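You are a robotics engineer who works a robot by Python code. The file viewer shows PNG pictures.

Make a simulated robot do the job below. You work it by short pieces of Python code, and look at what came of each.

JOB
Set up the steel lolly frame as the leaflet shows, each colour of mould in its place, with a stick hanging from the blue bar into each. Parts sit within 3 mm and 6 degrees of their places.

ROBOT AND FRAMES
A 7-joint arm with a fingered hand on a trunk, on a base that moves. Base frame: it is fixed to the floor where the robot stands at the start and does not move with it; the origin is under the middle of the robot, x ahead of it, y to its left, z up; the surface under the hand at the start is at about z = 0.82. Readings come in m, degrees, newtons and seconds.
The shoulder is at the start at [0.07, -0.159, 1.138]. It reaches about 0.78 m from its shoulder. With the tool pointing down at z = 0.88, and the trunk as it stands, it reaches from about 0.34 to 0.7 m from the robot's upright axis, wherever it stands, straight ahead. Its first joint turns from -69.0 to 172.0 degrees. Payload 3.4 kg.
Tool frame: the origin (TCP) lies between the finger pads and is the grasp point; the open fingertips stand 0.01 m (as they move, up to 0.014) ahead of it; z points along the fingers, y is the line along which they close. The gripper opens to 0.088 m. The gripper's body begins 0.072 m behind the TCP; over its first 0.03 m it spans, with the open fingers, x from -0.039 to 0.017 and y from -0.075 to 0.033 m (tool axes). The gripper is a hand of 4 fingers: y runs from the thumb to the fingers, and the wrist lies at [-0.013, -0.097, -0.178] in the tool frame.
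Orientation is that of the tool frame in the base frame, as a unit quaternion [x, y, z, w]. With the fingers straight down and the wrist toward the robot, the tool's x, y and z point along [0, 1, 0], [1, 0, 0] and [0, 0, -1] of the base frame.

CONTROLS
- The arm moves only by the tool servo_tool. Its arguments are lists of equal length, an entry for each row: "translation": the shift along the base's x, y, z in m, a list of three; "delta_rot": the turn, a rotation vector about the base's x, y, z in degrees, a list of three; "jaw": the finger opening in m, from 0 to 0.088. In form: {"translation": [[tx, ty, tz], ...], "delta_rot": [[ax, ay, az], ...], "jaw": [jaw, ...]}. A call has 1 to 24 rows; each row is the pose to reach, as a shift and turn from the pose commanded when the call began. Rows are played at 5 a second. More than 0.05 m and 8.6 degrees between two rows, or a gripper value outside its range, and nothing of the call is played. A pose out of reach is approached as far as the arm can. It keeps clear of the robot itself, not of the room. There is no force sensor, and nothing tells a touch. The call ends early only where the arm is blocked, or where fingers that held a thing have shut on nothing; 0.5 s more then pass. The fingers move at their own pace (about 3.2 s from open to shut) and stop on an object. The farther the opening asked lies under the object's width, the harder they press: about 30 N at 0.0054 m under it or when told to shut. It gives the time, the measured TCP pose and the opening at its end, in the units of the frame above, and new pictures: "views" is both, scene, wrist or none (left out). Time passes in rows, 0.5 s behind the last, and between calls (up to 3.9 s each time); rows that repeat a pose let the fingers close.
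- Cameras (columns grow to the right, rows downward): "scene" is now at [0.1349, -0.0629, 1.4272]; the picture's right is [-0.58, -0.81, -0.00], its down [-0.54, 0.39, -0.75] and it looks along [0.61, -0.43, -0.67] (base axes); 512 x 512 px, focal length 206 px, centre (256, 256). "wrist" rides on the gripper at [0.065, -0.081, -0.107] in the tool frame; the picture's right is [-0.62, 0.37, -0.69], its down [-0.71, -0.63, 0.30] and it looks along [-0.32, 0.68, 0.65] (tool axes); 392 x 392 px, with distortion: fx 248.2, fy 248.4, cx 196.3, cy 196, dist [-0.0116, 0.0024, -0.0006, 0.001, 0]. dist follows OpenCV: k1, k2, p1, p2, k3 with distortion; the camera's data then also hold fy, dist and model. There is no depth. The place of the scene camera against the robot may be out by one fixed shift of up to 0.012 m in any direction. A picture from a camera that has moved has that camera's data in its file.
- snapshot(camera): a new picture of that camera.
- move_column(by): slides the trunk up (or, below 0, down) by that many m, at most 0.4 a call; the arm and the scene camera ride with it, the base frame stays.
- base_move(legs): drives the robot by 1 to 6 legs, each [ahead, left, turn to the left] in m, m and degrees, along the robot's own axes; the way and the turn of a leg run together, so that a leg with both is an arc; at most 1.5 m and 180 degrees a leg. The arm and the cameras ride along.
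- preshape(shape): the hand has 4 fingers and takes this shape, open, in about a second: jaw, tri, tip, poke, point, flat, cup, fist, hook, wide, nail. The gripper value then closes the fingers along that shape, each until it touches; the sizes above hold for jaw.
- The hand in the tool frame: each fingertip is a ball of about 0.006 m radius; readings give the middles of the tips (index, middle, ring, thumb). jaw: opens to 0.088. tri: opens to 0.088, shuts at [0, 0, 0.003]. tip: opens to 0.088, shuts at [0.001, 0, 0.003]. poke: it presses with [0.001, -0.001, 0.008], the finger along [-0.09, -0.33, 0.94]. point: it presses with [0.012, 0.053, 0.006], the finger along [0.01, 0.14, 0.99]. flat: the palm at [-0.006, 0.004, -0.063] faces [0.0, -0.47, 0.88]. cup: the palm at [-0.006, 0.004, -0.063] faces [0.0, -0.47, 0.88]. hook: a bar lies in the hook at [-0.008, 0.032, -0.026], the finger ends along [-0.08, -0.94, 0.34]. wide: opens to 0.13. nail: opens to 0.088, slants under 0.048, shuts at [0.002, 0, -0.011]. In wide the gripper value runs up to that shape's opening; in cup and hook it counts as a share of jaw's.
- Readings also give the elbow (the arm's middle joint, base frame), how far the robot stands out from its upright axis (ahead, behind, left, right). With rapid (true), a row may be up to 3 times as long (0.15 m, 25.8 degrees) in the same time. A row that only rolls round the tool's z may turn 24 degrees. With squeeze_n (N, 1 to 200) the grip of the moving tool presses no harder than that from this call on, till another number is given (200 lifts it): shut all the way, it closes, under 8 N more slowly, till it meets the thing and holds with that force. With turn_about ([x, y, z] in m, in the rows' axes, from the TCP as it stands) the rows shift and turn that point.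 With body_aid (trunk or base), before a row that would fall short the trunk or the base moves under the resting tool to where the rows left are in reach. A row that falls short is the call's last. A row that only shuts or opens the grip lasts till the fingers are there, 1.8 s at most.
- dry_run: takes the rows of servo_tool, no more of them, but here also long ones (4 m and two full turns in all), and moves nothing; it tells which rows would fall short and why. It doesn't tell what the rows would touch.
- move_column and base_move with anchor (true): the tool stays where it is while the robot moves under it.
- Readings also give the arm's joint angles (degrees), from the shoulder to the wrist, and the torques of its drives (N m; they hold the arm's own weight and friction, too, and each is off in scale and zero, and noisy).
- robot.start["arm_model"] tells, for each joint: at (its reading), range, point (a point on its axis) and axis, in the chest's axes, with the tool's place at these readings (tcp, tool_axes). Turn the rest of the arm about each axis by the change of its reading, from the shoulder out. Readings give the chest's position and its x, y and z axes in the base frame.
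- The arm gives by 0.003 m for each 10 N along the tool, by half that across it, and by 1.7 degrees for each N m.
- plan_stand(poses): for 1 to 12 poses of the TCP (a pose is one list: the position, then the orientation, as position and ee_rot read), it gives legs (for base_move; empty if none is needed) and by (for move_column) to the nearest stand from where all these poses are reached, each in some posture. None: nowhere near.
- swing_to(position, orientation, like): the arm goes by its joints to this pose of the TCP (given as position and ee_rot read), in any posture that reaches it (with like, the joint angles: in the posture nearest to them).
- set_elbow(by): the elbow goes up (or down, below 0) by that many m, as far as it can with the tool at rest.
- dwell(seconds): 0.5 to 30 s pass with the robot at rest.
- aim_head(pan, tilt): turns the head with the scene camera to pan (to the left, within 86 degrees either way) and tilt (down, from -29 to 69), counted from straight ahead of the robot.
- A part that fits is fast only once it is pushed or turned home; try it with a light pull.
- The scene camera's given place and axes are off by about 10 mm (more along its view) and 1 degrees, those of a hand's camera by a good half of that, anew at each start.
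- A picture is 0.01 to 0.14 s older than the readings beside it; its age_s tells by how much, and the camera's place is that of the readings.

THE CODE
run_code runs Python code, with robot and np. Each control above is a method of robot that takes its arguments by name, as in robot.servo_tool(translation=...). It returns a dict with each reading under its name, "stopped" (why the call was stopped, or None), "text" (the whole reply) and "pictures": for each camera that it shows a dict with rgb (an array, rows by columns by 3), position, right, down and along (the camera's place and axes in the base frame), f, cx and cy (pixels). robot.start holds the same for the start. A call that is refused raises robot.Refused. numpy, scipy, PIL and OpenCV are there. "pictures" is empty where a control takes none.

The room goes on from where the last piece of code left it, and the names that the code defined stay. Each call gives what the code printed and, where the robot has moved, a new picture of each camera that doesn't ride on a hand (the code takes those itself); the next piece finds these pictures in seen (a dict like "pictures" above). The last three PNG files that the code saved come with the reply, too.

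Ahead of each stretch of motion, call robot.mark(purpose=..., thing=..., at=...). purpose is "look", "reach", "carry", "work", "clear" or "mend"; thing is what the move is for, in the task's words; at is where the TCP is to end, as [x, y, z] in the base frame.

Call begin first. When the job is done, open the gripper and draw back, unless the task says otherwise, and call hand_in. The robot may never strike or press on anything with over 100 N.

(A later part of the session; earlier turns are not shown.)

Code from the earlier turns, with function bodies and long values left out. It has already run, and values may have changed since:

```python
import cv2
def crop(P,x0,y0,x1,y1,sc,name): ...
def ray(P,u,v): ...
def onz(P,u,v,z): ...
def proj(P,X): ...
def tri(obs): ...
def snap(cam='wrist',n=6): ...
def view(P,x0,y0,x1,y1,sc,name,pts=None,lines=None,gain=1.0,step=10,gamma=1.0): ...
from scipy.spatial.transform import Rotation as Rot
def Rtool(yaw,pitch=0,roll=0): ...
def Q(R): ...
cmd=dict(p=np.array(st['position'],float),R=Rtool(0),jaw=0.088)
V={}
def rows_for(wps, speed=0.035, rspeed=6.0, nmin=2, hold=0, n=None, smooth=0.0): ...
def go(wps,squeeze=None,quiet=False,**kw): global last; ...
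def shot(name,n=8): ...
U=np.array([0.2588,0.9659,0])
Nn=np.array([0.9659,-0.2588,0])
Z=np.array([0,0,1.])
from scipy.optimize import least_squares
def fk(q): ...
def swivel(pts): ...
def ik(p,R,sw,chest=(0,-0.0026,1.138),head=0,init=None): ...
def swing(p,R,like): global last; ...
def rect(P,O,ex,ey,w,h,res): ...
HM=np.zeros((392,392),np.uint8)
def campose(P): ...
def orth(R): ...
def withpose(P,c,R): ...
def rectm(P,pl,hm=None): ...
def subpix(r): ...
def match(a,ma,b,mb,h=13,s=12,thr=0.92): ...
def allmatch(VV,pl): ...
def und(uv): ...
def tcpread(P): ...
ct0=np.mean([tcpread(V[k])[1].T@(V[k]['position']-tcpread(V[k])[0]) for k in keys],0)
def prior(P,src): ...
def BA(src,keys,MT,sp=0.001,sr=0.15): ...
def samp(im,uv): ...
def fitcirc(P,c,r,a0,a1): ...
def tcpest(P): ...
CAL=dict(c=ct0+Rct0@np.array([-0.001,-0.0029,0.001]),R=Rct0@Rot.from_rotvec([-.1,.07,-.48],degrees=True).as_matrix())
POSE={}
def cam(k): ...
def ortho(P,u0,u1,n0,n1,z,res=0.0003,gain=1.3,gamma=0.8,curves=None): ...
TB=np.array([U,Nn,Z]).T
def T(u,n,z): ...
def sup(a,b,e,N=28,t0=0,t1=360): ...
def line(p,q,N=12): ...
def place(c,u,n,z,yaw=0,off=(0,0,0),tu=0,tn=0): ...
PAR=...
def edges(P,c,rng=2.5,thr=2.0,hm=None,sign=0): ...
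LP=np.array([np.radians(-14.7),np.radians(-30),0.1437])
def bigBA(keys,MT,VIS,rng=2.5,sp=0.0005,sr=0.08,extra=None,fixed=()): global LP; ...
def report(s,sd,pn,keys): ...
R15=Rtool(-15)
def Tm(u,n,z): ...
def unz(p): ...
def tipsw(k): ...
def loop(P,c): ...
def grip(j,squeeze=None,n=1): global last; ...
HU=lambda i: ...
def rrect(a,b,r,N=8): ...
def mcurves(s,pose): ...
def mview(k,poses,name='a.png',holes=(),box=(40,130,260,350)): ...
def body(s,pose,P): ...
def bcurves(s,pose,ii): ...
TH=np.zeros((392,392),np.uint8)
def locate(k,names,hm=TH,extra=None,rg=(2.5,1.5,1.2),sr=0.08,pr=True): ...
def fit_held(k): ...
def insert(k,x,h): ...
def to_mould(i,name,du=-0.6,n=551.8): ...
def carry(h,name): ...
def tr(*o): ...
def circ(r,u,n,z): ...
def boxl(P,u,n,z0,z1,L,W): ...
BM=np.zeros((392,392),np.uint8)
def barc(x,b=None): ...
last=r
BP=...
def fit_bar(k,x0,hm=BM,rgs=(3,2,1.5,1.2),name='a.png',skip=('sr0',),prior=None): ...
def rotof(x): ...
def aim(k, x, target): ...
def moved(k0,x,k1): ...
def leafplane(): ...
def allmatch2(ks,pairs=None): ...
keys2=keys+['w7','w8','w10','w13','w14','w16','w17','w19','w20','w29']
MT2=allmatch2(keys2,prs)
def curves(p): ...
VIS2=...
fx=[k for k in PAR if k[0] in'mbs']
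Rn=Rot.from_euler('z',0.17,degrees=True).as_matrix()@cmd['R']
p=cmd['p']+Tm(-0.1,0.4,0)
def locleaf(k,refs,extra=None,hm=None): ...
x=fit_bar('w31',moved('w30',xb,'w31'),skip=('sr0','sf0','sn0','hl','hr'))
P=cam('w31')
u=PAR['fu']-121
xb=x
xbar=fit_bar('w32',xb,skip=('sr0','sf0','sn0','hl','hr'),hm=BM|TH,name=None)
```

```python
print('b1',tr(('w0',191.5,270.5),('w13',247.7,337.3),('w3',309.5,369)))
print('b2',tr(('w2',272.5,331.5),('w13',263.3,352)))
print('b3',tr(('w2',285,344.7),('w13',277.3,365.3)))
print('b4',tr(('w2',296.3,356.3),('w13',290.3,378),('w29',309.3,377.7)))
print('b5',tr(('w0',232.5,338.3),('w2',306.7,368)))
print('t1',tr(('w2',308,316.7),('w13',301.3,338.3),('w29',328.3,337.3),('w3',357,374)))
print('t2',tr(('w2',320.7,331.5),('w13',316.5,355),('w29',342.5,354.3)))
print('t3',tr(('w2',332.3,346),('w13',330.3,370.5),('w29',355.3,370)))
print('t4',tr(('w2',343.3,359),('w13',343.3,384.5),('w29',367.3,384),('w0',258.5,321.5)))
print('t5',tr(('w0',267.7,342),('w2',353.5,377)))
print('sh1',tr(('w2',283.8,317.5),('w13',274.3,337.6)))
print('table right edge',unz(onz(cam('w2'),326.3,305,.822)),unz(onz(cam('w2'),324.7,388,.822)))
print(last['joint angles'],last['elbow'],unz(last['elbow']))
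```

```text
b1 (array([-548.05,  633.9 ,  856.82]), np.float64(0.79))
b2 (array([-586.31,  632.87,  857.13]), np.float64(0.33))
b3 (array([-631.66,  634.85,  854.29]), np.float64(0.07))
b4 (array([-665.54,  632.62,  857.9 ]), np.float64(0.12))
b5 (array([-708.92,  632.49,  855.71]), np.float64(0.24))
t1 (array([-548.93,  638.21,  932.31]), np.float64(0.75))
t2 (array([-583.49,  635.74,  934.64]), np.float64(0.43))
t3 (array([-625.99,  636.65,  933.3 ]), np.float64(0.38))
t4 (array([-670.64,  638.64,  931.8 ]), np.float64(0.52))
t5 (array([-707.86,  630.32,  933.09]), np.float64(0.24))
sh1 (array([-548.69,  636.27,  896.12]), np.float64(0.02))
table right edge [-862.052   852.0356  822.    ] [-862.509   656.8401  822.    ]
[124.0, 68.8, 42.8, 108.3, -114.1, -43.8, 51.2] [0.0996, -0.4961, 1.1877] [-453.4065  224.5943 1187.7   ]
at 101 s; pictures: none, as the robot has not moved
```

```python
pts=dict(s5=(-708,633,924),s5up=(-708,633,985),s1=(-548,633,924),mid=(-480,590,1042),h5up=(-403,573,1035),h5=(-403,573,953),h1up=(-235,573,1035),h1=(-235,573,953))
qnow=np.array(last['joint angles'])
for yaw,bu,bn_,h,inits in [(-105,-190,150,-15,[[130,30,30,100,-100,-70,140],[130,30,30,100,-100,-70,-30]]),(-105,-190,150,-30,[[130,30,30,100,-100,-70,140],[130,30,30,100,-100,-70,-30]]),(75,-380,170,-15,[[130,30,30,100,-100,-40,140],[130,30,30,100,-100,-40,-30]])]:
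    print(yaw,bu,bn_,h)
    for nm,p in pts.items():
        out=[]
        for sw in (0,30,60):
            c=[ik(Tm(*p),Rtool(yaw),sw,chest=Tm(bu,bn_,1205),head=h,init=np.array(i0,float)) for i0 in inits]
            q,e,el=min(c,key=lambda t:t[1]);out.append((q.round(0).astype(int).tolist(),round(float(e),1),int(unz(el)[0])))
        print('  ',nm,out)
```

```text
-105 -190 150 -15
   s5 [([120, 30, -16, 74, -61, -35, 106], 0.0, -492), ([122, 48, 7, 74, -90, -52, 112], 0.0, -552), ([108, 65, 42, 74, -112, -70, 109], 0.0, -591)]
   s5up [([130, 27, -20, 78, -55, -38, 98], 0.0, -482), ([134, 46, 0, 78, -85, -55, 107], 0.0, -547), ([125, 64, 31, 78, -107, -73, 105], 0.0, -592)]
   s1 [([126, 12, -8, 96, -66, -40, 132], 0.0, -408), ([125, 35, 12, 96, -91, -61, 138], 0.0, -500), ([111, 55, 42, 96, -110, -82, 134], 0.0, -564)]
   mid [([151, 3, -5, 114, -54, -48, 126], 0.0, -363), ([150, 28, 11, 114, -78, -70, 138], 0.0, -474), ([136, 52, 36, 114, -95, -95, 139], 0.0, -556)]
   h5up [([152, -3, 6, 118, -50, -52, 135], 0.0, -328), ([146, 22, 22, 118, -73, -74, 148], 0.0, -442), ([128, 44, 47, 118, -89, -99, 152], 0.0, -526)]
   h5 [([138, -5, 5, 116, -59, -44, 149], 0.0, -321), ([132, 21, 21, 116, -82, -68, 159], 0.0, -435), ([115, 42, 46, 116, -99, -93, 159], 0.0, -520)]
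   h1up [([148, -18, 27, 103, -34, -66, 143], 0.0, -249), ([135, 2, 43, 103, -58, -83, 159], 0.0, -336), ([115, 16, 64, 103, -77, -104, 168], 0.0, -400)]
   h1 [([136, -23, 22, 102, -37, -58, 150], 0.0, -227), ([124, -2, 38, 102, -64, -75, 165], 0.0, -316), ([106, 13, 59, 102, -84, -97, 172], 0.0, -387)]
-105 -190 150 -30
   s5 [([111, 14, -5, 62, -53, -41, 99], 0.0, -494), ([108, 29, 22, 62, -84, -55, 107], 0.0, -545), ([97, 42, 54, 62, -109, -70, 105], 0.0, -580)]
   s5up [([120, 13, -7, 66, -49, -44, 94], 0.0, -487), ([118, 29, 19, 66, -80, -59, 103], 0.0, -543), ([106, 43, 51, 66, -105, -74, 102], 0.0, -583)]
   s1 [([120, -3, 2, 84, -58, -44, 124], 0.0, -411), ([115, 17, 25, 84, -85, -63, 132], 0.0, -493), ([101, 33, 53, 84, -107, -82, 129], 0.0, -551)]
   mid [([145, -7, 10, 103, -50, -52, 122], 0.0, -370), ([138, 16, 29, 103, -75, -72, 134], 0.0, -473), ([120, 34, 55, 103, -95, -95, 136], 0.0, -548)]
   h5up [([148, -12, 19, 107, -46, -56, 131], 0.0, -334), ([137, 9, 37, 107, -71, -76, 144], 0.0, -439), ([118, 26, 60, 107, -90, -99, 148], 0.0, -516)]
   h5 [([135, -16, 16, 105, -53, -48, 141], 0.0, -328), ([125, 6, 33, 105, -78, -70, 153], 0.0, -432), ([108, 23, 55, 105, -97, -93, 153], 0.0, -510)]
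   h1up [([142, -23, 41, 91, -42, -75, 144], 1.0, -281), ([131, -13, 52, 91, -58, -86, 153], 0.0, -333), ([112, -2, 70, 91, -79, -105, 160], 0.0, -391)]
   h1 [([126, -23, 40, 89, -55, -73, 155], 2.0, -292), ([121, -18, 45, 89, -63, -79, 158], 0.0, -317), ([104, -5, 63, 89, -85, -98, 164], 0.0, -379)]
75 -380 170 -15
   s5 [([119, 30, -15, 72, 32, -69, -142], 0.0, -683), ([120, 48, 8, 72, 1, -64, -125], 0.0, -741), ([106, 64, 44, 72, -31, -69, -107], 0.0, -779)]
   s5up [([128, 27, -20, 75, -148, 73, 40], 0.0, -674), ([132, 46, 2, 75, 1, -68, -121], 0.0, -736), ([123, 64, 33, 75, -29, -73, -103], 0.0, -780)]
   s1 [([125, 12, -8, 94, 47, -52, -142], 0.0, -600), ([124, 35, 12, 94, 8, -42, -116], 0.0, -690), ([110, 54, 43, 94, -34, -47, -86], 0.0, -753)]
   mid [([150, 3, -5, 113, 48, -54, -131], 0.0, -554), ([149, 29, 11, 113, 10, -41, -102], 0.0, -665), ([136, 52, 36, 113, -33, -46, -67], 0.0, -746)]
   h5up [([152, -3, 5, 117, -124, 46, 51], 0.0, -519), ([146, 22, 22, 117, 13, -31, -95], 0.0, -633), ([128, 44, 47, 117, -40, -37, -52], 0.0, -716)]
   h5 [([137, -4, 5, 115, -112, 40, 35], 0.0, -514), ([132, 21, 21, 115, -159, 22, 70], 0.0, -627), ([115, 43, 46, 115, -49, -29, -53], 0.0, -711)]
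   h1up [([148, -17, 26, 103, 60, -36, -108], 0.0, -440), ([134, 2, 42, 103, 7, -23, -69], 0.0, -528), ([115, 17, 64, 103, -54, -33, -24], 0.0, -592)]
   h1 [([136, -22, 21, 101, -105, 32, 54], 0.0, -419), ([124, -2, 38, 101, 19, -15, -87], 0.0, -509), ([106, 14, 58, 101, -63, -25, -23], 0.0, -579)]
at 101 s; pictures: none, as the robot has not moved
```

```python
for nm,p in pts.items():
    print(nm,[(q.round(0).astype(int).tolist(),round(float(e),1)) for sw in (10,30,50) for q,e,el in [ik(Tm(*p),Rtool(-105),sw,chest=Tm(-155,160,1201),head=-15,init=np.array([130,30,30,100,-100,-70,140.]))]])
print(unz(last['chest position']))
robot.mark(purpose='clear',thing='blue bar',at=Tm(-318,575,988).tolist())
last=robot.move_column(by=0.065);print(last['stopped'],unz(last['position']),last['chest position'])
robot.mark(purpose='reach',thing='stick',at=Tm(-548,636,924).tolist())
last=robot.base_move(legs=[[0.113,-0.11,0]],anchor=True);print(last['text'],unz(last['position']),unz(last['chest position']))
ch=np.array(last['chest position']); ca=np.array(last['chest axes']); hd=np.degrees(np.arctan2(ca[0,1],ca[0,0]))
cmd['p']=np.array(last['position']);shot('w33')
view(cam('w33'),0,0,392,392,3,'a.png',gain=1.3,step=20,lines=[proj(cam('w33'),c[0]) for c in barc(xbar).values()])
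qa=np.array(last['joint angles'])
qb,e,el=ik(Tm(-470,605,1000),Rtool(-105),25,chest=ch,head=hd,init=np.array([130,30,30,100,-100,-70,140.])); print(qb,e,el)
for a in np.linspace(0,1,9):
    p,R,_=fk(qa+a*(qb-qa)); print(unz(ca.T@p+ch).round(0),(ca.T@R)[:,2],'cam',unz(ca.T@(p+R@ct0)+ch).round(0))
```

```text
s5 [([121, 39, -10, 70, -70, -39, 103], 0.0), ([122, 51, 6, 70, -88, -50, 106], 0.0), ([116, 62, 27, 70, -104, -61, 105], 0.0)]
s5up [([132, 37, -16, 73, -64, -42, 97], 0.0), ([134, 49, -2, 73, -83, -53, 101], 0.0), ([131, 61, 16, 73, -99, -65, 101], 0.0)]
s1 [([128, 23, -5, 96, -78, -44, 133], 0.0), ([128, 38, 8, 96, -93, -59, 134], 0.0), ([122, 53, 26, 96, -105, -73, 132], 0.0)]
mid [([154, 14, -5, 115, -66, -52, 128], 0.0), ([154, 31, 5, 115, -80, -68, 134], 0.0), ([150, 48, 18, 115, -92, -84, 135], 0.0)]
h5up [([154, 9, 6, 121, -62, -56, 139], 0.0), ([151, 26, 16, 121, -76, -72, 146], 0.0), ([142, 42, 30, 121, -87, -89, 148], 0.0)]
h5 [([139, 8, 6, 119, -73, -50, 153], 0.0), ([136, 25, 16, 119, -86, -66, 157], 0.0), ([127, 42, 31, 119, -96, -83, 157], 0.0)]
h1up [([148, -6, 29, 110, -45, -68, 149], 0.0), ([138, 7, 40, 110, -60, -81, 159], 0.0), ([126, 19, 54, 110, -72, -96, 165], 0.0)]
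h1 [([135, -11, 25, 109, -51, -60, 157], 0.0), ([127, 3, 36, 109, -67, -73, 166], 0.0), ([116, 15, 49, 109, -80, -88, 171], 0.0)]
[ -45.9054   45.4275 1136.7   ]
None [-318.514   575.4251  987.2   ] [0.0319, -0.0554, 1.2019]
time_s: 105.9
position: [0.4747, -0.458, 0.9892]
ee_rot: [0.796, 0.606, 0.003, 0.01]
opening: 0.0485
shape: tri
fingertips: [[0.0082, 0.0301, 0.0038], [-0.0071, 0.0296, 0.0025], [-0.0211, -0.006, -0.047], [-0.0003, -0.0313, 0.0028]]
joint angles: [125.0, 70.6, 44.0, 140.0, -132.0, -62.5, 80.9]
joint torques: [6.48, -2.41, 5.57, -0.15, -0.4, 0.19, 0.0]
elbow: [0.1749, -0.6376, 1.2494]
trunk travel left (down, up): [-0.825, 0.015]
robot x, y, heading: [0.1194, -0.1903, -14.9]
stands out: [0.473, 0.242, 0.26, 0.487]
chest position: [0.1148, -0.191, 1.202]
chest axes: [[0.9656, -0.26, 0.0001], [0.26, 0.9656, 0.0014], [-0.0005, -0.0013, 1.0]]
head pan, tilt: [-35.5, 41.6] [-319.5298  577.0431  989.2   ] [-154.7767  160.3161 1202.    ]
w33 cam in tool [ 0.0655 -0.081  -0.1069] [-0.3242  0.6846  0.6529]
[144.3875  26.7778   5.8474 111.7836 -80.4598 -62.1514 138.733 ] 4.755288577716531e-13 [ 0.2731 -0.5235  1.3903]
[-317.  577.  990.] [ 0.0168 -0.0125 -0.9998] cam [-251.  495. 1094.]
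[-322.  573.  972.] [-0.0791  0.0449 -0.9959] cam [-249.  512. 1086.]
[-333.  571.  959.] [-0.1505  0.0906 -0.9844] cam [-253.  533. 1078.]
[-349.  571.  951.] [-0.1932  0.1246 -0.9732] cam [-262.  555. 1070.]
[-368.  573.  948.] [-0.2058  0.1445 -0.9679] cam [-277.  579. 1065.]
[-391.  578.  951.] [-0.1891  0.1466 -0.9709] cam [-298.  603. 1064.]
[-416.  585.  961.] [-0.1459  0.1259 -0.9813] cam [-325.  628. 1069.]
[-443.  594.  977.] [-0.0807  0.0782 -0.9937] cam [-356.  650. 1083.]
[-470.  605. 1000.] [ 0.0005  0.0013 -1.    ] cam [-389.  669. 1106.]
at 106 s; pictures: scene, a.png
```

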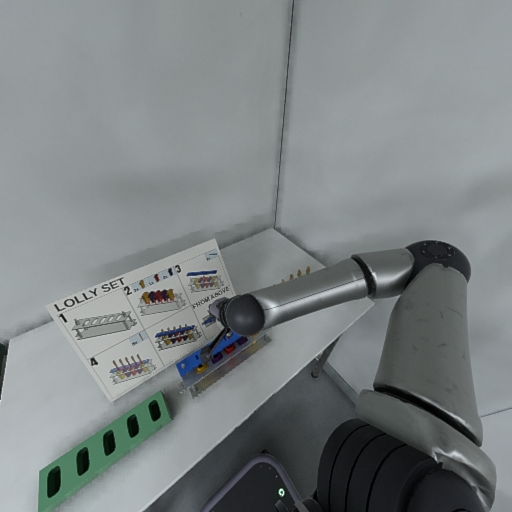

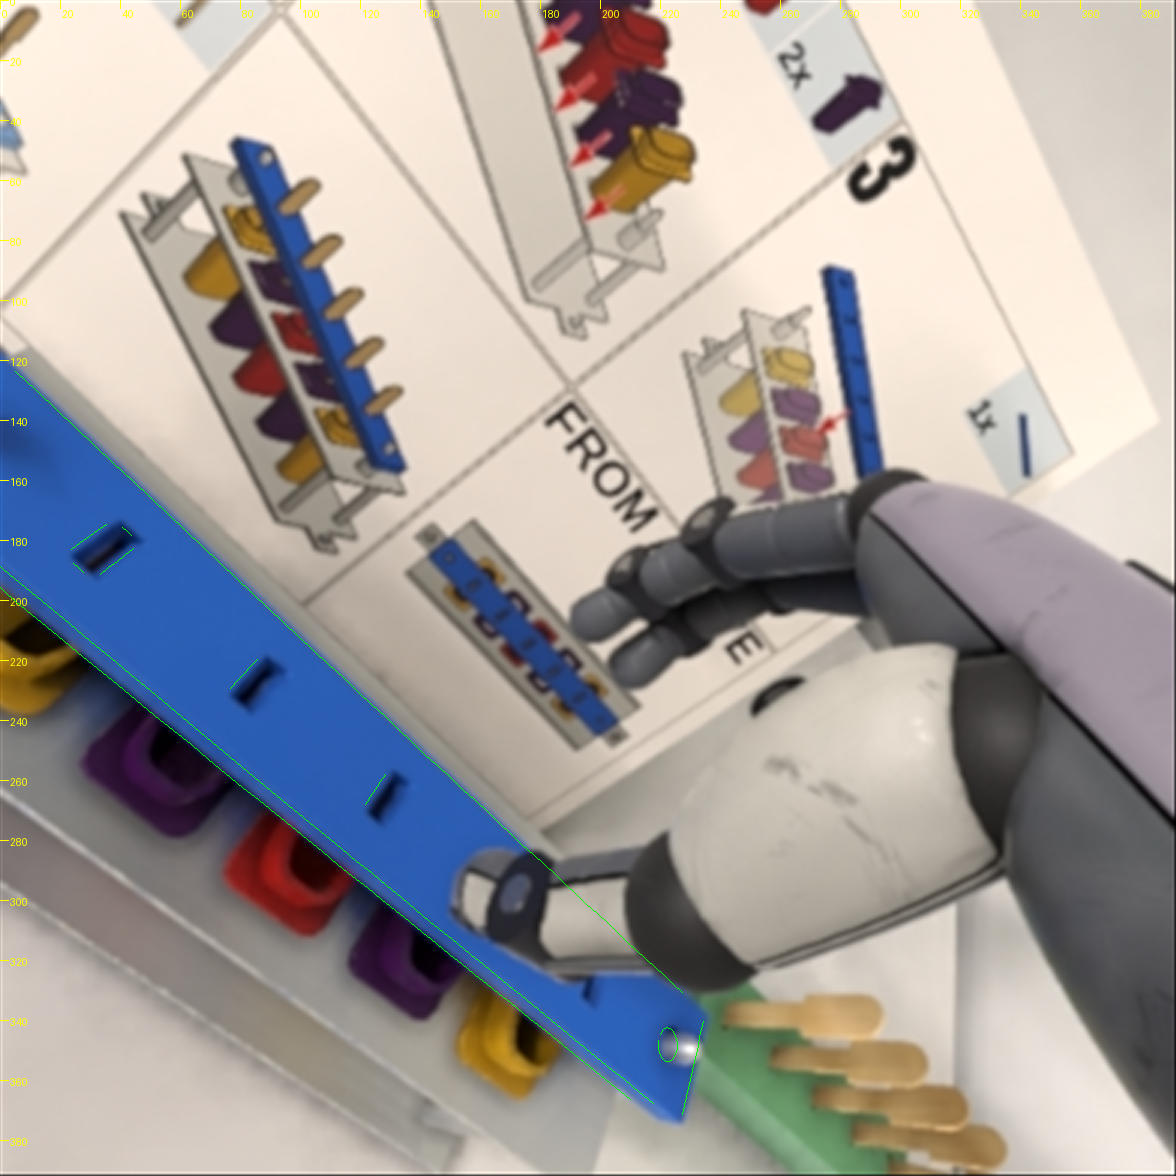

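```python
R105=Rtool(-105)
for pe,sw in(((-400,590,1050),30),((-400,590,1050),45)):
    qb,e,el=ik(Tm(*pe),R105,sw,chest=ch,head=hd,init=np.array([130,30,30,100,-100,-70,140.])); print(qb,e,el)
    for a in np.linspace(0,1,9):
        p,R,_=fk(qa+a*(qb-qa)); print(unz(ca.T@p+ch).round(0),'low tip',min((ca.T@(p+R@np.array(t))+ch)[2] for t in last['fingertips']).round(3),'cam',unz(ca.T@(p+R@ct0)+ch).round(0))
wps=[(Tm(-400,590,1010),R105,None),(Tm(-548,636,970),R105,None),(Tm(-548,636,924),R105,None),(Tm(-548,636,1040),R105,None),(Tm(-235,573,1040),R105,None),(Tm(-235,573,953),R105,None)]
rows,_=rows_for(wps,n=24);print(robot.dry_run(**rows)['text'])
```

```text
[150.0447  25.0875  17.523  116.875  -73.406  -73.5192 142.034 ] 4.51842510441769e-13 [ 0.2597 -0.5068  1.4118]
[-317.  577.  990.] low tip 0.986 cam [-251.  495. 1094.]
[-319.  575.  983.] low tip 0.977 cam [-245.  513. 1095.]
[-325.  574.  979.] low tip 0.971 cam [-243.  533. 1096.]
[-334.  574.  980.] low tip 0.97 cam [-246.  554. 1098.]
[-346.  575.  985.] low tip 0.975 cam [-252.  577. 1101.]
[-359.  578.  995.] low tip 0.985 cam [-264.  599. 1107.]
[-373.  582. 1009.] low tip 1.001 cam [-279.  620. 1118.]
[-387.  586. 1027.] low tip 1.021 cam [-298.  639. 1134.]
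[-400.  590. 1050.] low tip 1.046 cam [-319.  654. 1156.]
[144.1733  37.092   28.0586 116.88   -82.1666 -85.7593 144.7269] 7.0016652542677334e-12 [ 0.2511 -0.5534  1.3756]
[-317.  577.  990.] low tip 0.986 cam [-251.  495. 1094.]
[-325.  579.  986.] low tip 0.981 cam [-249.  516. 1098.]
[-334.  581.  986.] low tip 0.979 cam [-250.  539. 1101.]
[-345.  583.  989.] low tip 0.981 cam [-255.  562. 1105.]
[-356.  585.  995.] low tip 0.986 cam [-263.  585. 1110.]
[-368.  587. 1004.] low tip 0.996 cam [-273.  606. 1117.]
[-379.  589. 1016.] low tip 1.009 cam [-287.  625. 1127.]
[-390.  590. 1032.] low tip 1.026 cam [-302.  642. 1140.]
[-400.  590. 1050.] low tip 1.046 cam [-319.  654. 1156.]
every row is in reach
fingertips at the last pose, as now bent (base frame): [[0.493, -0.406, 0.948], [0.479, -0.402, 0.949], [0.474, -0.363, 0.999], [0.501, -0.345, 0.949]]
at 106 s; pictures: scene
```

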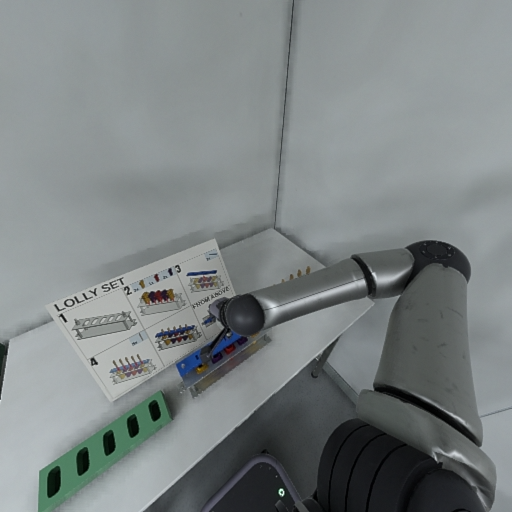

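```python
last=robot.preshape(shape='tip');print(last['fingertips'],last['opening']);cmd['jaw']=0.088
qb,e,el=ik(Tm(-390,590,1040),R105,33,chest=ch,head=hd,init=np.array([130,30,30,100,-100,-70,140.]))
swing(Tm(-390,590,1040),R105,qb)
shot('w34')
go([(Tm(-520,632,990),R105,0.04),(Tm(-548,636,962),R105,0.02)],speed=0.02,smooth=1)
shot('w35');print(last['fingertips'])
view(cam('w34'),0,0,392,392,3,'a.png',gain=1.2,step=20,lines=[proj(cam('w34'),c[0]) for c in barc(xbar).values()])
view(cam('w35'),0,0,392,392,3,'b.png',gain=1.2,step=20,pts=proj(cam('w35'),np.vstack([tipsw('w35'),[Tm(-548.5-40*i,636,933) for i in range(5)],[Tm(-548.5-40*i,633,857) for i in range(5)]])))
```

```text
[[0.0013, 0.0474, 0.0033], [-0.008, -0.0029, -0.0363], [-0.0211, -0.006, -0.047], [-0.001, -0.0505, 0.0005]] 0.0806
time_s: 109.2
position: [0.4683, -0.5293, 1.0398]
ee_rot: [0.991, -0.132, -0.002, 0.001]
opening: 0.0802
shape: tip
fingertips: [[0.0001, 0.0479, 0.0023], [-0.0075, -0.0027, -0.0396], [-0.0211, -0.006, -0.047], [0.0, -0.0507, 0.0011]]
joint angles: [148.4, 22.6, 18.4, 116.9, -72.2, -72.5, 144.1]
joint torques: [9.24, -1.9, 3.32, -2.8, -0.24, -0.36, 0.05]
elbow: [0.2703, -0.4989, 1.4131]
trunk travel left (down, up): [-0.825, 0.015]
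robot x, y, heading: [0.1193, -0.1902, -14.9]
stands out: [0.515, 0.242, 0.26, 0.327]
chest position: [0.116, -0.1924, 1.2016]
chest axes: [[0.9656, -0.26, -0.0006], [0.26, 0.9656, 0.0011], [0.0003, -0.0012, 1.0]]
head pan, tilt: [-35.5, 41.6]
w34 cam in tool [ 0.0651 -0.0822 -0.1077] [-0.3222  0.6837  0.6548]
t 117.3 n 14 pos [0.4725, -0.6944, 0.9615] err mm [ 0.  -0.5 -0.5] rot [-0.08  0.24 -0.06] open 0.0181 stopped None
   q [135.0, 34.4, 3.4, 97.5, -86.2, -58.4, 130.2] tau [10.7, -3.64, 3.14, -2.66, -0.29, -0.2, 0.04]
w35 cam in tool [ 0.065  -0.0807 -0.1066] [-0.3237  0.6829  0.6548]
[[0.0007, 0.0141, 0.0027], [-0.0073, -0.0025, -0.0398], [-0.0213, -0.0056, -0.0459], [-0.0005, -0.0147, 0.0019]]
at 117 s; pictures: scene, a.png, b.png
```

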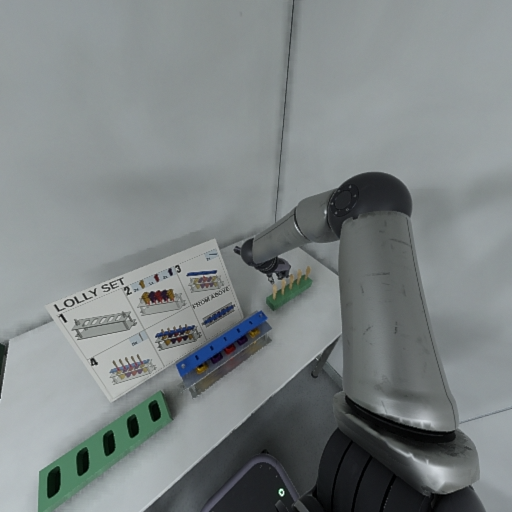

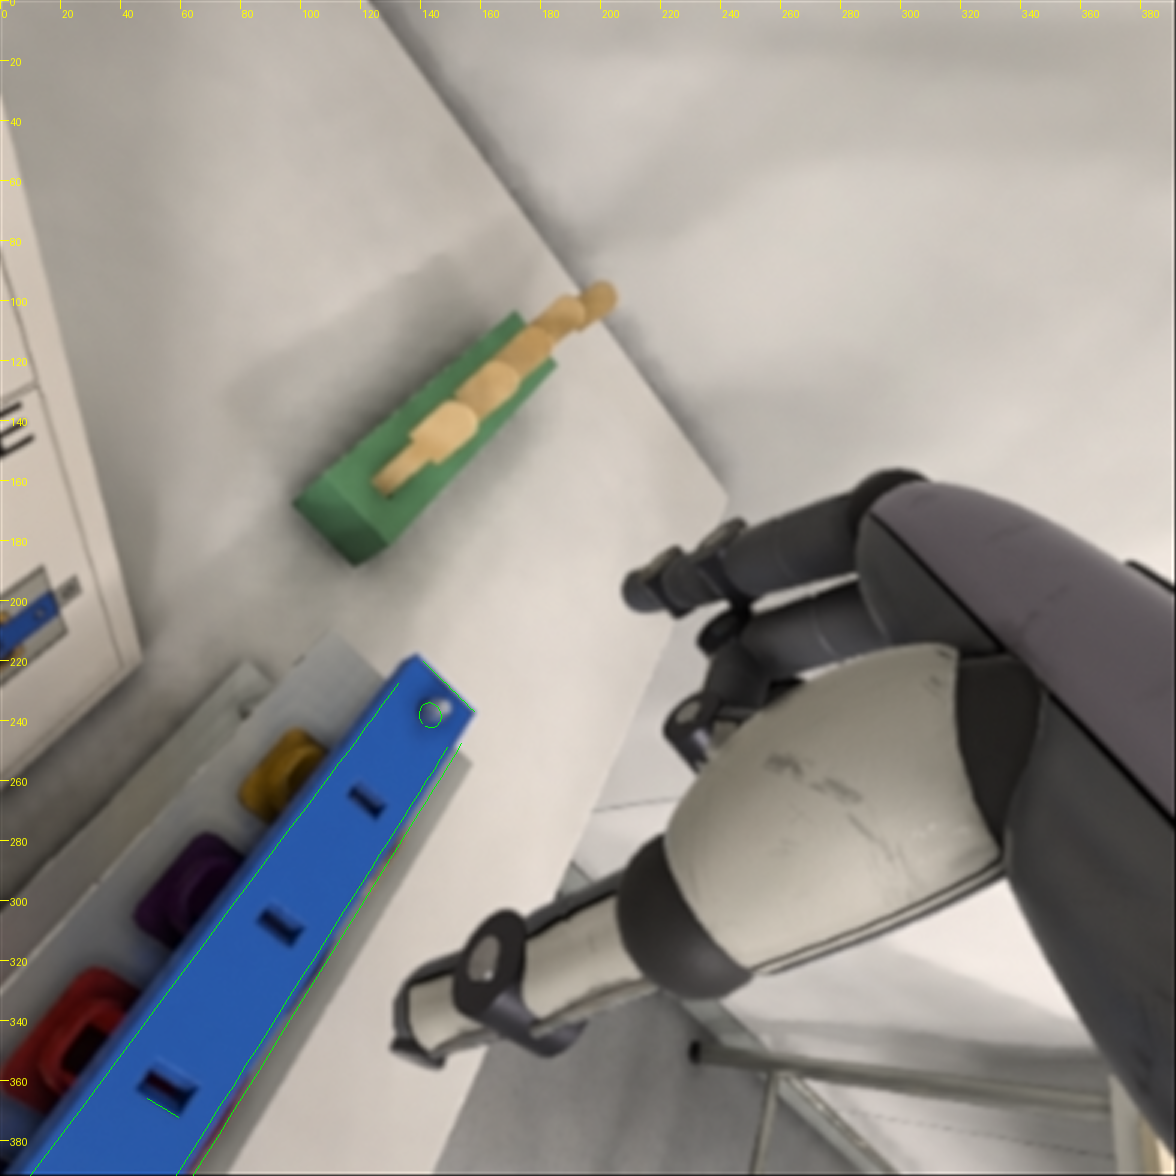

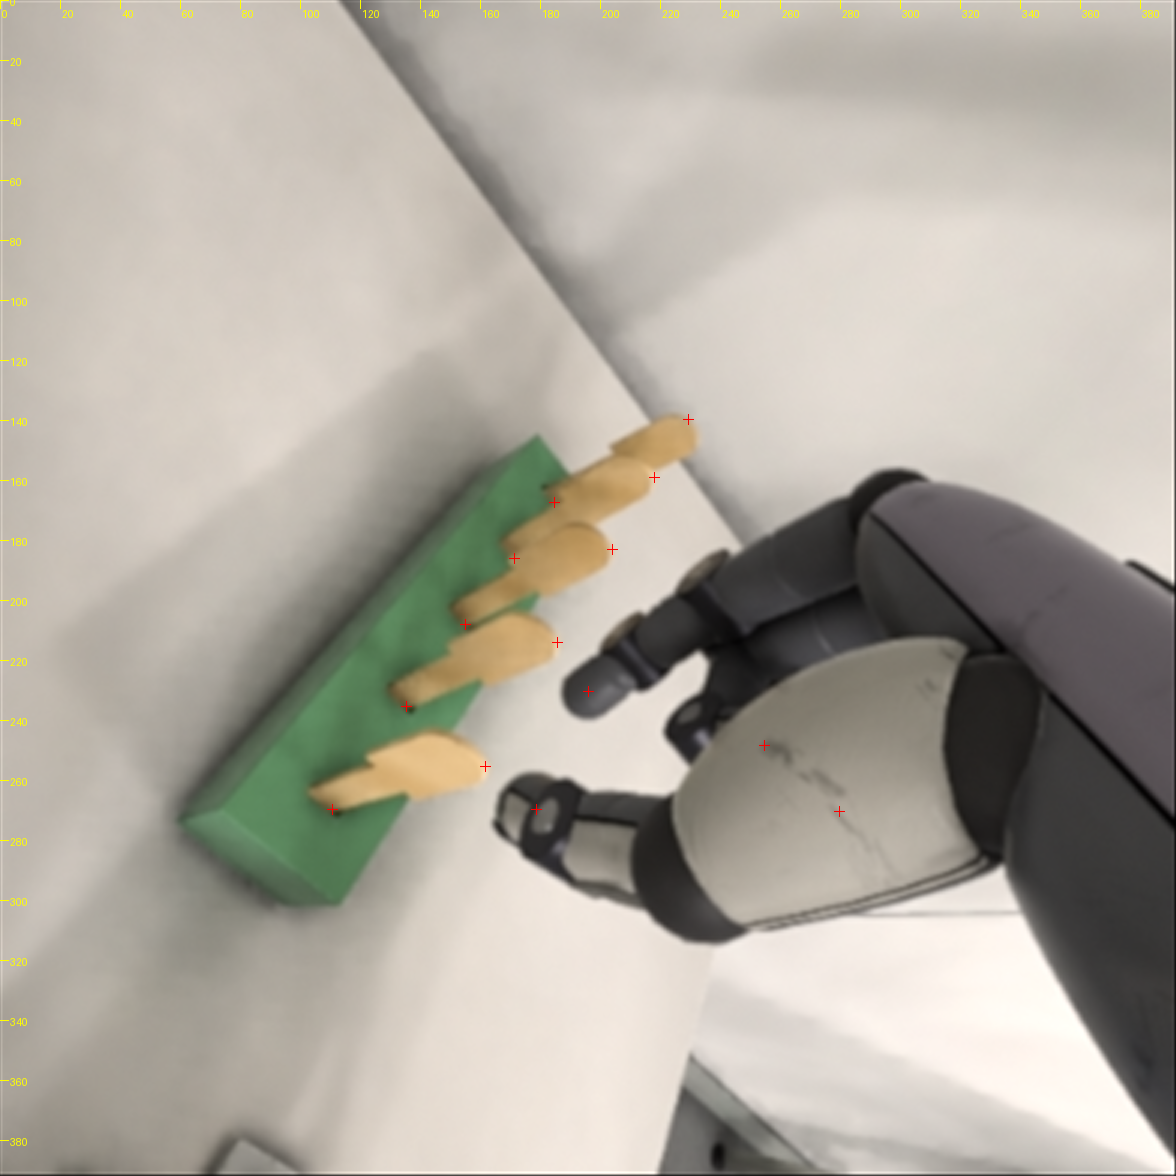

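```python
SP=dict(hw=9,H=36,bw=5,t=2.2,Lb=68)
def stick_outline(s,blade=30,tip=False):
    hw,H,bw=s['hw'],s['H'],s['bw'];o=[]   # (n,z,mn,mz), z=0 at the shoulder
    for z in np.linspace(-blade,-4,max(4,int(blade/3))): o.append((bw,z,1,0))
    for z in np.linspace(2,H-hw-1,9): o.append((hw,z,1,0))
    for a in np.radians(np.linspace(5,175,15)): o.append((hw*np.cos(a),H-hw+hw*np.sin(a),np.cos(a),np.sin(a)))
    for z in np.linspace(H-hw-1,2,9): o.append((-hw,z,-1,0))
    for z in np.linspace(-4,-blade,max(4,int(blade/3))): o.append((-bw,z,-1,0))
    for sg in(1,-1):
        for f_ in (0.42,0.58): o.append((sg*(bw+f_*(hw-bw)),0,0,-1))
    if tip:
        for a in np.radians(np.linspace(185,355,11)): o.append((bw*np.cos(a),-s['Lb']+bw+bw*np.sin(a),np.cos(a),np.sin(a)))
    return np.array(o)
def stickc(s,x,campos,**kw):
    o=stick_outline(s,**kw);R=rotof(x)@TB;c=R.T@(np.array(campos)*1000-T(*x[:3]))
    vis=((c[1]-o[:,0])*o[:,2]+(c[2]-o[:,1])*o[:,3])>0
    a=np.c_[np.where(vis,-1,1)*np.sign(c[0])*s['t']/2,o[:,0],o[:,1]];b=a+0.1*np.c_[0*o[:,0],-o[:,3],o[:,2]]
    return place((a,b),*x[:4],(0,0,0),*x[4:])
sv=['w2','w13','w29','w33','w34','w35'];CP={k:cam(k)['position'] for k in sv}
PAR.update(khw=9,kH=36,kbw=5,kt=2.2,kz=896.3,qu=xbar[0],qn=xbar[1],qz=xbar[2],qyaw=0.05)
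for i,tu in enumerate((3.2,2.5,2.8,3.5,-1.8)): PAR.update({f'ku{i}':-548.5-40*i,f'kn{i}':633.7+np.radians(tu)*39,f'ky{i}':0,f'ka{i}':-tu*np.sign((np.cross(U,Z)@Nn))*-1,f'kb{i}':0})
def barc2(x):
    u,n,z,yaw,tu,tn=x;F=lambda c,off=(0,0,0):place(c,u,n,z,yaw,off,tu,tn);d=barc(x);L,W_=BP['L'],BP['W']
    d['farb']=F(line((L+10,W_,0),(-L-10,W_,0),50),(0,0,-BP['T']))
    for i in range(5):
        o=((2-i)*42,0,0);sa,sb=BP['sa'],BP['sb']
        d[f'sl{i}']=F(line((sa,-sb+1,0),(sa,sb-1,0),6),o);d[f'sf{i}']=F(line((2.5,sb,0),(-.5,sb,0),3),o);d[f'sn{i}']=F(line((-.5,-sb,0),(2.5,-sb,0),3),o)
    return d
curves1=curves
def kx(p,i): return np.array([p[f'ku{i}'],p[f'kn{i}'],p['kz'],p[f'ky{i}'],p[f'ka{i}'],p[f'kb{i}']])
def curves(p):
    C=curves1(p);s=dict(hw=p['khw'],H=p['kH'],bw=p['kbw'],t=p['kt'])
    for k in sv:
        for i in range(5): C[f'K{i}{k}']=stickc(s,kx(p,i),CP[k])
    for nm,c in barc2([p['qu'],p['qn'],p['qz'],p['qyaw'],0,0]).items(): C['Q'+nm]=c
    return C
C=curves(PAR)
for k,b,nm in(('w35',(90,125,240,285),'a.png'),('w33',(220,315,350,392),'b.png')):
    P=cam(k);view(P,*b,7,nm,gain=1.2,pts=None,lines=[proj(P,C[f'K{i}{k}'][0][:-4]) for i in range(5)])
P=cam('w34');view(P,20,205,170,392,6,'c.png',gain=1.5,lines=[proj(P,C['Q'+n][0]) for n in ['farb','neart','re']+[f'{a}{i}' for a in('sl','sf','sn') for i in(2,3,4)]])
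```

```text
at 117 s; pictures: a.png, b.png, c.png
```

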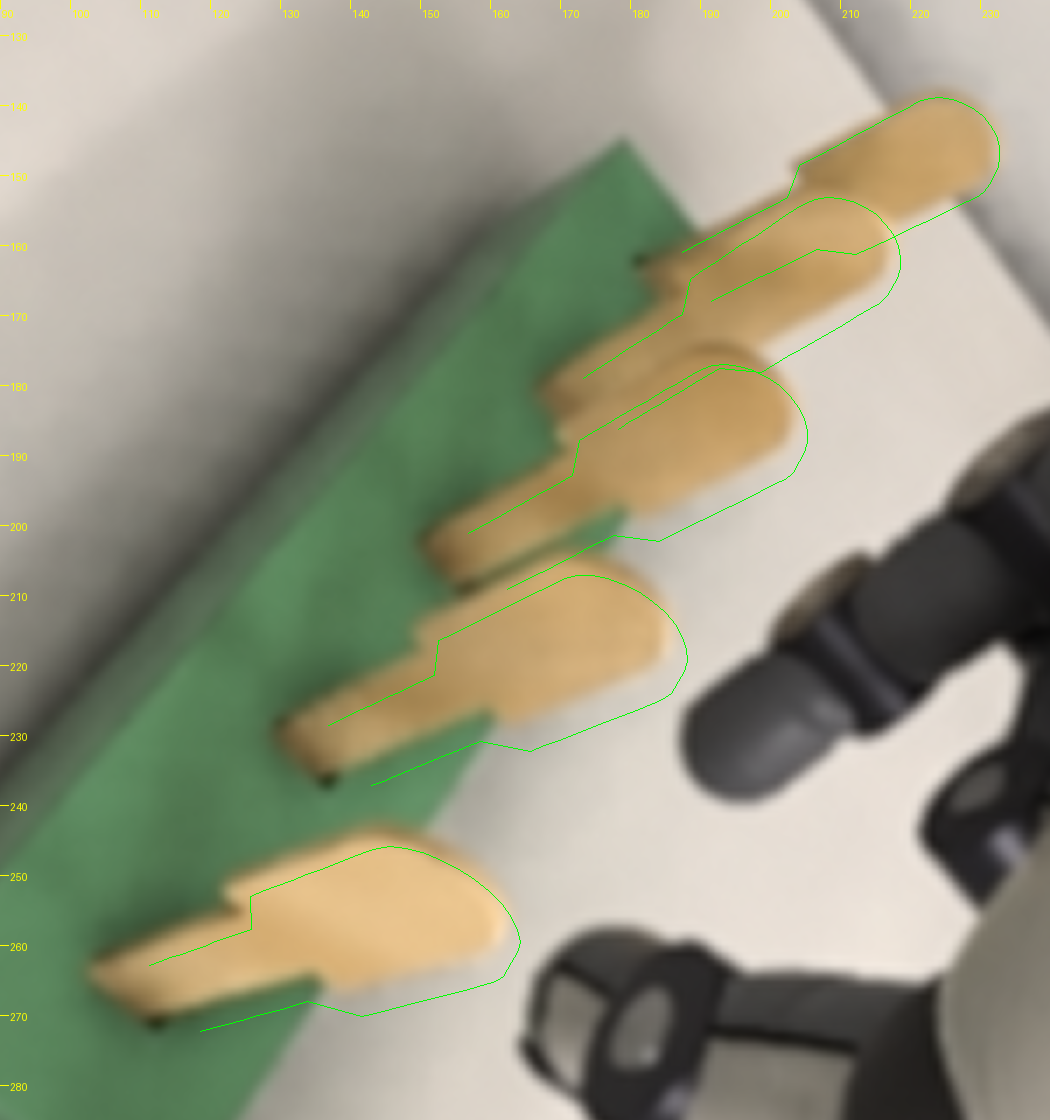

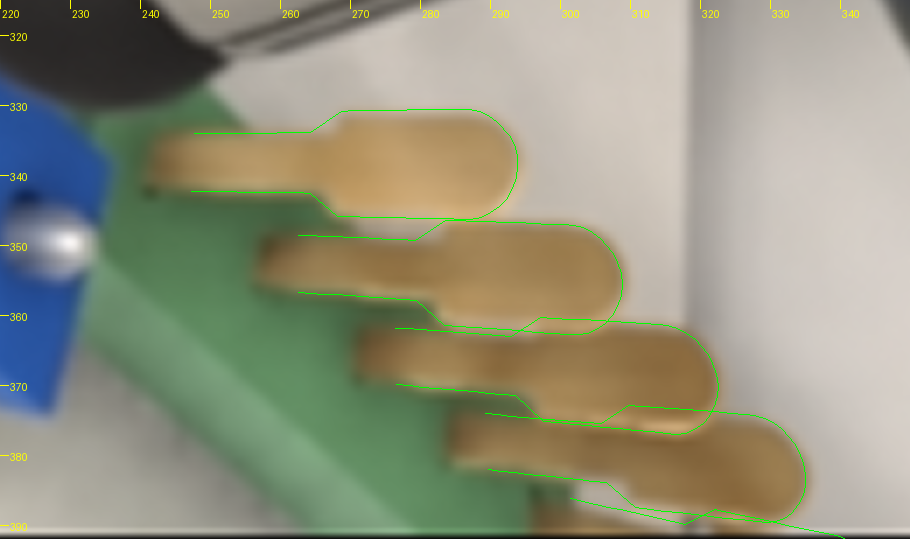

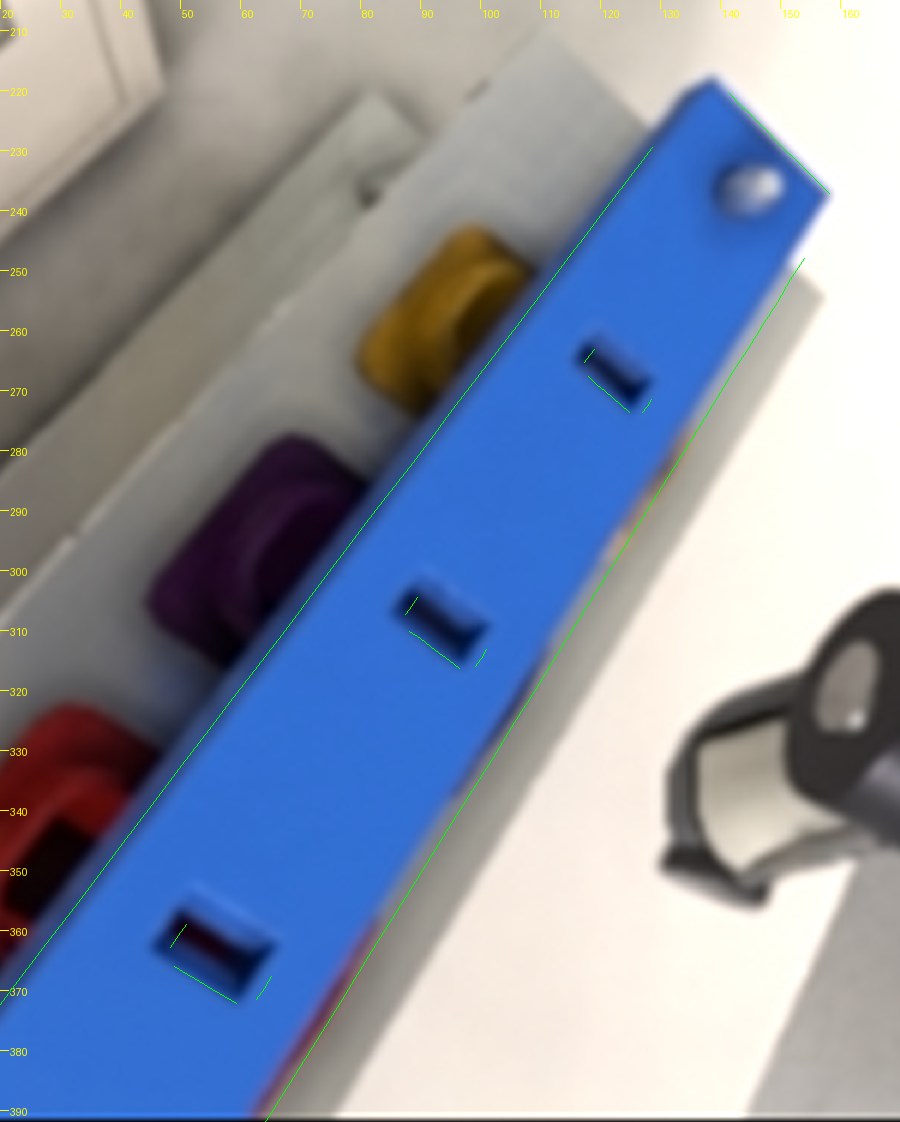

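```python
edges0=edges
class Cur(tuple): pass
def edges(P,c,rng=2.5,thr=2.0,hm=None,sign=0):
    o=getattr(c,'opt',None)
    if o: return edges0(P,c,min(rng,o.get('rng',9)),o.get('thr',thr),hm=o['hm'](HM if hm is None else hm) if 'hm' in o else hm,sign=o.get('sign',sign))
    return edges0(P,c,rng,thr,hm,sign)
curves2=curves
def occl(k,i):
    def g(hm):
        m=hm.copy();C=curves2(PAR)
        for j in range(i): cv2.fillPoly(m,[proj(cam(k),C[f'K{j}{k}'][0][:-4]).round().astype(np.int32)],1)
        return cv2.dilate(m,np.ones((5,5),np.uint8)) if i else m
    return g
def curves(p):
    C=curves2(p)
    for nm in list(C):
        if nm[0]=='K': C[nm]=Cur(C[nm]);C[nm].opt=dict(thr=12,hm=occl(nm[2:],int(nm[1])))
        if nm[:2]=='Qs': C[nm]=Cur(C[nm]);C[nm].opt=dict(sign=1,rng=1.8)
    return C
TM=np.zeros((392,392),np.uint8);cv2.fillPoly(TM,[np.array([(145,300),(152,280),(220,275),(186,205),(235,160),(300,150),(392,186),(392,392),(380,392),(330,295),(250,326),(235,333),(170,328)],np.int32)],1)
V['w33']['hm']=TM;V['w35']['hm']=np.zeros_like(HM);V['w35']['hm'][258:,162:]=1
keys3=keys2+['w32','w33','w34','w35']
for k in('w33','w34','w35'): POSE[k]=tcpest(V[k])
# start from the depth shift the turned views suggest
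dv=np.array([0,0.04,0.003])-CAL['c'];dv*=0.002/np.linalg.norm(dv);CAL['c']=CAL['c']+dv;dw=unz(R15@dv);print(dw)
for a,j in (('fu',0),('fn',1),('fz',2),('qu',0),('qn',1),('qz',2),('kz',2))+tuple((f'ku{i}',0) for i in range(5))+tuple((f'kn{i}',1) for i in range(5)): PAR[a]+=dw[j]
LP[2]+=np.array([np.cos(LP[0])*np.cos(LP[1]),np.sin(LP[0])*np.cos(LP[1]),np.sin(LP[1])])@(R15@dv)
MT3=MT2+allmatch2(['w29','w14','w13','w2','w32','w33'],[('w29','w32'),('w14','w32'),('w13','w33'),('w2','w33')])
VIS3={k:list(v) for k,v in VIS2.items()}
VIS3['w32']=['Qfar','Qre','Qle','Qneart','Qsl0','Qsl1','Qsl2','Qsn0','Qsn1'];VIS3['w33']=['Qfar','Qre','Qneart','Qsl1','Qsl2','Qsn0','Qsn1','Qsn2','Qsf0','Qsf1'];VIS3['w34']=['Qneart','Qfarb','Qre','Fr']+[f'Q{a}{i}' for a in('sl','sf','sn') for i in(2,3,4)];VIS3['w35']=[]
for k in sv: VIS3[k]+=[f'K{i}{k}' for i in range(5)]
for rg in (2.5,2,1.5,1.2): o=bigBA(keys3,MT3,VIS3,rg,fixed=fx)
report(*o,keys3)
C=curves(PAR)
P=cam('w35');view(P,90,125,240,285,7,'a.png',gain=1.2,lines=[proj(P,C[f'K{i}w35'][0][:-4]) for i in range(5)],pts=proj(P,tipsw('w35')))
P=cam('w34');view(P,20,205,170,392,6,'c.png',gain=1.5,lines=[proj(P,C['Q'+n][0]) for n in ['farb','neart','re']+[f'{a}{i}' for a in('sl','sf','sn') for i in(2,3,4)]])
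```

```text
[-0.7725  1.3571 -1.2496]
cost 696.4 5627 dR [-0.1956  0.1166 -0.4676] [0.0654 0.0567 0.0512] dc [-1.1206 -3.3407  2.5426] [0.202  0.2266 0.4298] leaf [-14.8973 -30.0111] 0.147877677120951
cost 686.2 5713 dR [-0.1968  0.1262 -0.4766] [0.065  0.0563 0.0508] dc [-1.1514 -3.3453  2.5637] [0.2006 0.2259 0.426 ] leaf [-14.9037 -30.0046] 0.14811408864919398
cost 620.0 5706 dR [-0.2045  0.1086 -0.476 ] [0.0649 0.0561 0.0508] dc [-1.0946 -3.3723  2.5961] [0.2    0.2255 0.4255] leaf [-14.9009 -30.0221] 0.14776180301451633
cost 556.7 5677 dR [-0.2012  0.1129 -0.4753] [0.0648 0.0559 0.0507] dc [-1.1069 -3.3603  2.5969] [0.1995 0.2252 0.4252] leaf [-14.8983 -30.0161] 0.1478912848538167
w0 [-0.16 -0.41  0.57 -0.    0.05 -0.1 ] vs cmd (u,n,z) [-0.18 -0.42  1.53]
w1 [ 0.15  0.03  0.01 -0.05 -0.02 -0.12] vs cmd (u,n,z) [ 0.68 -1.69  1.94]
w2 [-0.33  0.51 -0.27  0.01  0.01  0.01] vs cmd (u,n,z) [-0.44  0.48 -0.23]
w3 [ 0.09  0.22 -0.43  0.01 -0.07 -0.01] vs cmd (u,n,z) [0.73 0.43 1.06]
w4 [-0.08 -0.28 -0.45  0.03  0.02  0.02] vs cmd (u,n,z) [1.3  0.78 0.74]
w7 [-0.11 -0.31  0.8  -0.   -0.07 -0.07] vs cmd (u,n,z) [-0.56  1.13 -0.35]
w8 [-0.09 -0.58 -0.17  0.04  0.01 -0.01] vs cmd (u,n,z) [0.33 0.38 0.07]
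w10 [ 0.63 -0.25 -0.08 -0.01 -0.02 -0.05] vs cmd (u,n,z) [ 0.35 -0.67 -1.27]
w13 [ 0.1  -0.18 -0.32  0.05 -0.   -0.02] vs cmd (u,n,z) [ 0.7   0.51 -0.22]
w14 [ 0.14  0.08 -0.16 -0.01  0.07  0.01] vs cmd (u,n,z) [0.46 0.47 0.52]
w16 [0.21 0.34 0.25 0.08 0.02 0.08] vs cmd (u,n,z) [-0.78 -0.28  0.88]
w17 [ 0.58  0.37 -0.18 -0.02 -0.02  0.03] vs cmd (u,n,z) [-0.92  0.05  0.81]
w19 [-0.65  0.07  0.95 -0.03 -0.03 -0.  ] vs cmd (u,n,z) [0.12 0.37 0.72]
w20 [-0.9  -0.4   0.32 -0.03 -0.03 -0.  ] vs cmd (u,n,z) [0.66 1.   1.19]
w29 [ 0.17 -0.32  0.15 -0.08  0.02  0.02] vs cmd (u,n,z) [ 0.24 -0.56 -0.1 ]
w32 [ 0.34 -0.24 -0.13  0.01  0.04  0.06] vs cmd (u,n,z) [0.67 0.08 0.28]
w33 [ 0.16  0.63 -0.33  0.02 -0.01  0.05] vs cmd (u,n,z) [ 1.16  0.06 -0.07]
w34 [ 0.54  0.24 -0.37 -0.02  0.03  0.12] vs cmd (u,n,z) [0.84 0.18 0.06]
w35 [-0.79  0.47 -0.17  0.05 -0.   -0.01] vs cmd (u,n,z) [-0.36 -0.47 -0.58]
{'fu': '-319.52+-0.22', 'fn': '574.52+-0.30', 'fz': '893.79+-0.33', 'fyaw': '0.07+-0.07', 'pitch': '42.04+-0.04', 'ha': '11.79+-0.03', 'hb': '24.74+-0.04', 'he': '3.73+-0.05', 'fL': '136.01+-0.14', 'fW': '40.01+-0.07', 'pu': '120.87+-0.14', 'pn': '0.00+-0.19', 'pr': '7.38+-0.14', 'khw': '8.96+-0.05', 'kH': '35.77+-0.17', 'kbw': '5.28+-0.06', 'kt': '0.70+-0.21', 'kz': '895.72+-0.41', 'qu': '-319.61+-0.24', 'qn': '575.12+-0.29', 'qz': '923.92+-0.34', 'qyaw': '0.20+-0.07', 'ku0': '-549.07+-0.37', 'kn0': '637.53+-0.30', 'ky0': '3.34+-0.58', 'ka0': '2.45+-0.13', 'kb0': '0.17+-0.22', 'ku1': '-589.30+-0.42', 'kn1': '637.58+-0.32', 'ky1': '3.07+-0.73', 'ka1': '2.51+-0.13', 'kb1': '-0.11+-0.26', 'ku2': '-629.23+-0.49', 'kn2': '637.53+-0.35', 'ky2': '1.80+-1.00', 'ka2': '3.14+-0.17', 'kb2': '1.61+-0.38', 'ku3': '-668.83+-0.57', 'kn3': '637.86+-0.39', 'ky3': '-6.34+-1.44', 'ka3': '3.59+-0.23', 'kb3':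 '1.31+-0.52', 'ku4': '-707.96+-0.78', 'kn4': '632.59+-0.44', 'ky4': '-9.15+-1.61', 'ka4': '-1.36+-0.49', 'kb4': '2.58+-1.06'}
at 117 s; pictures: a.png, c.png
```

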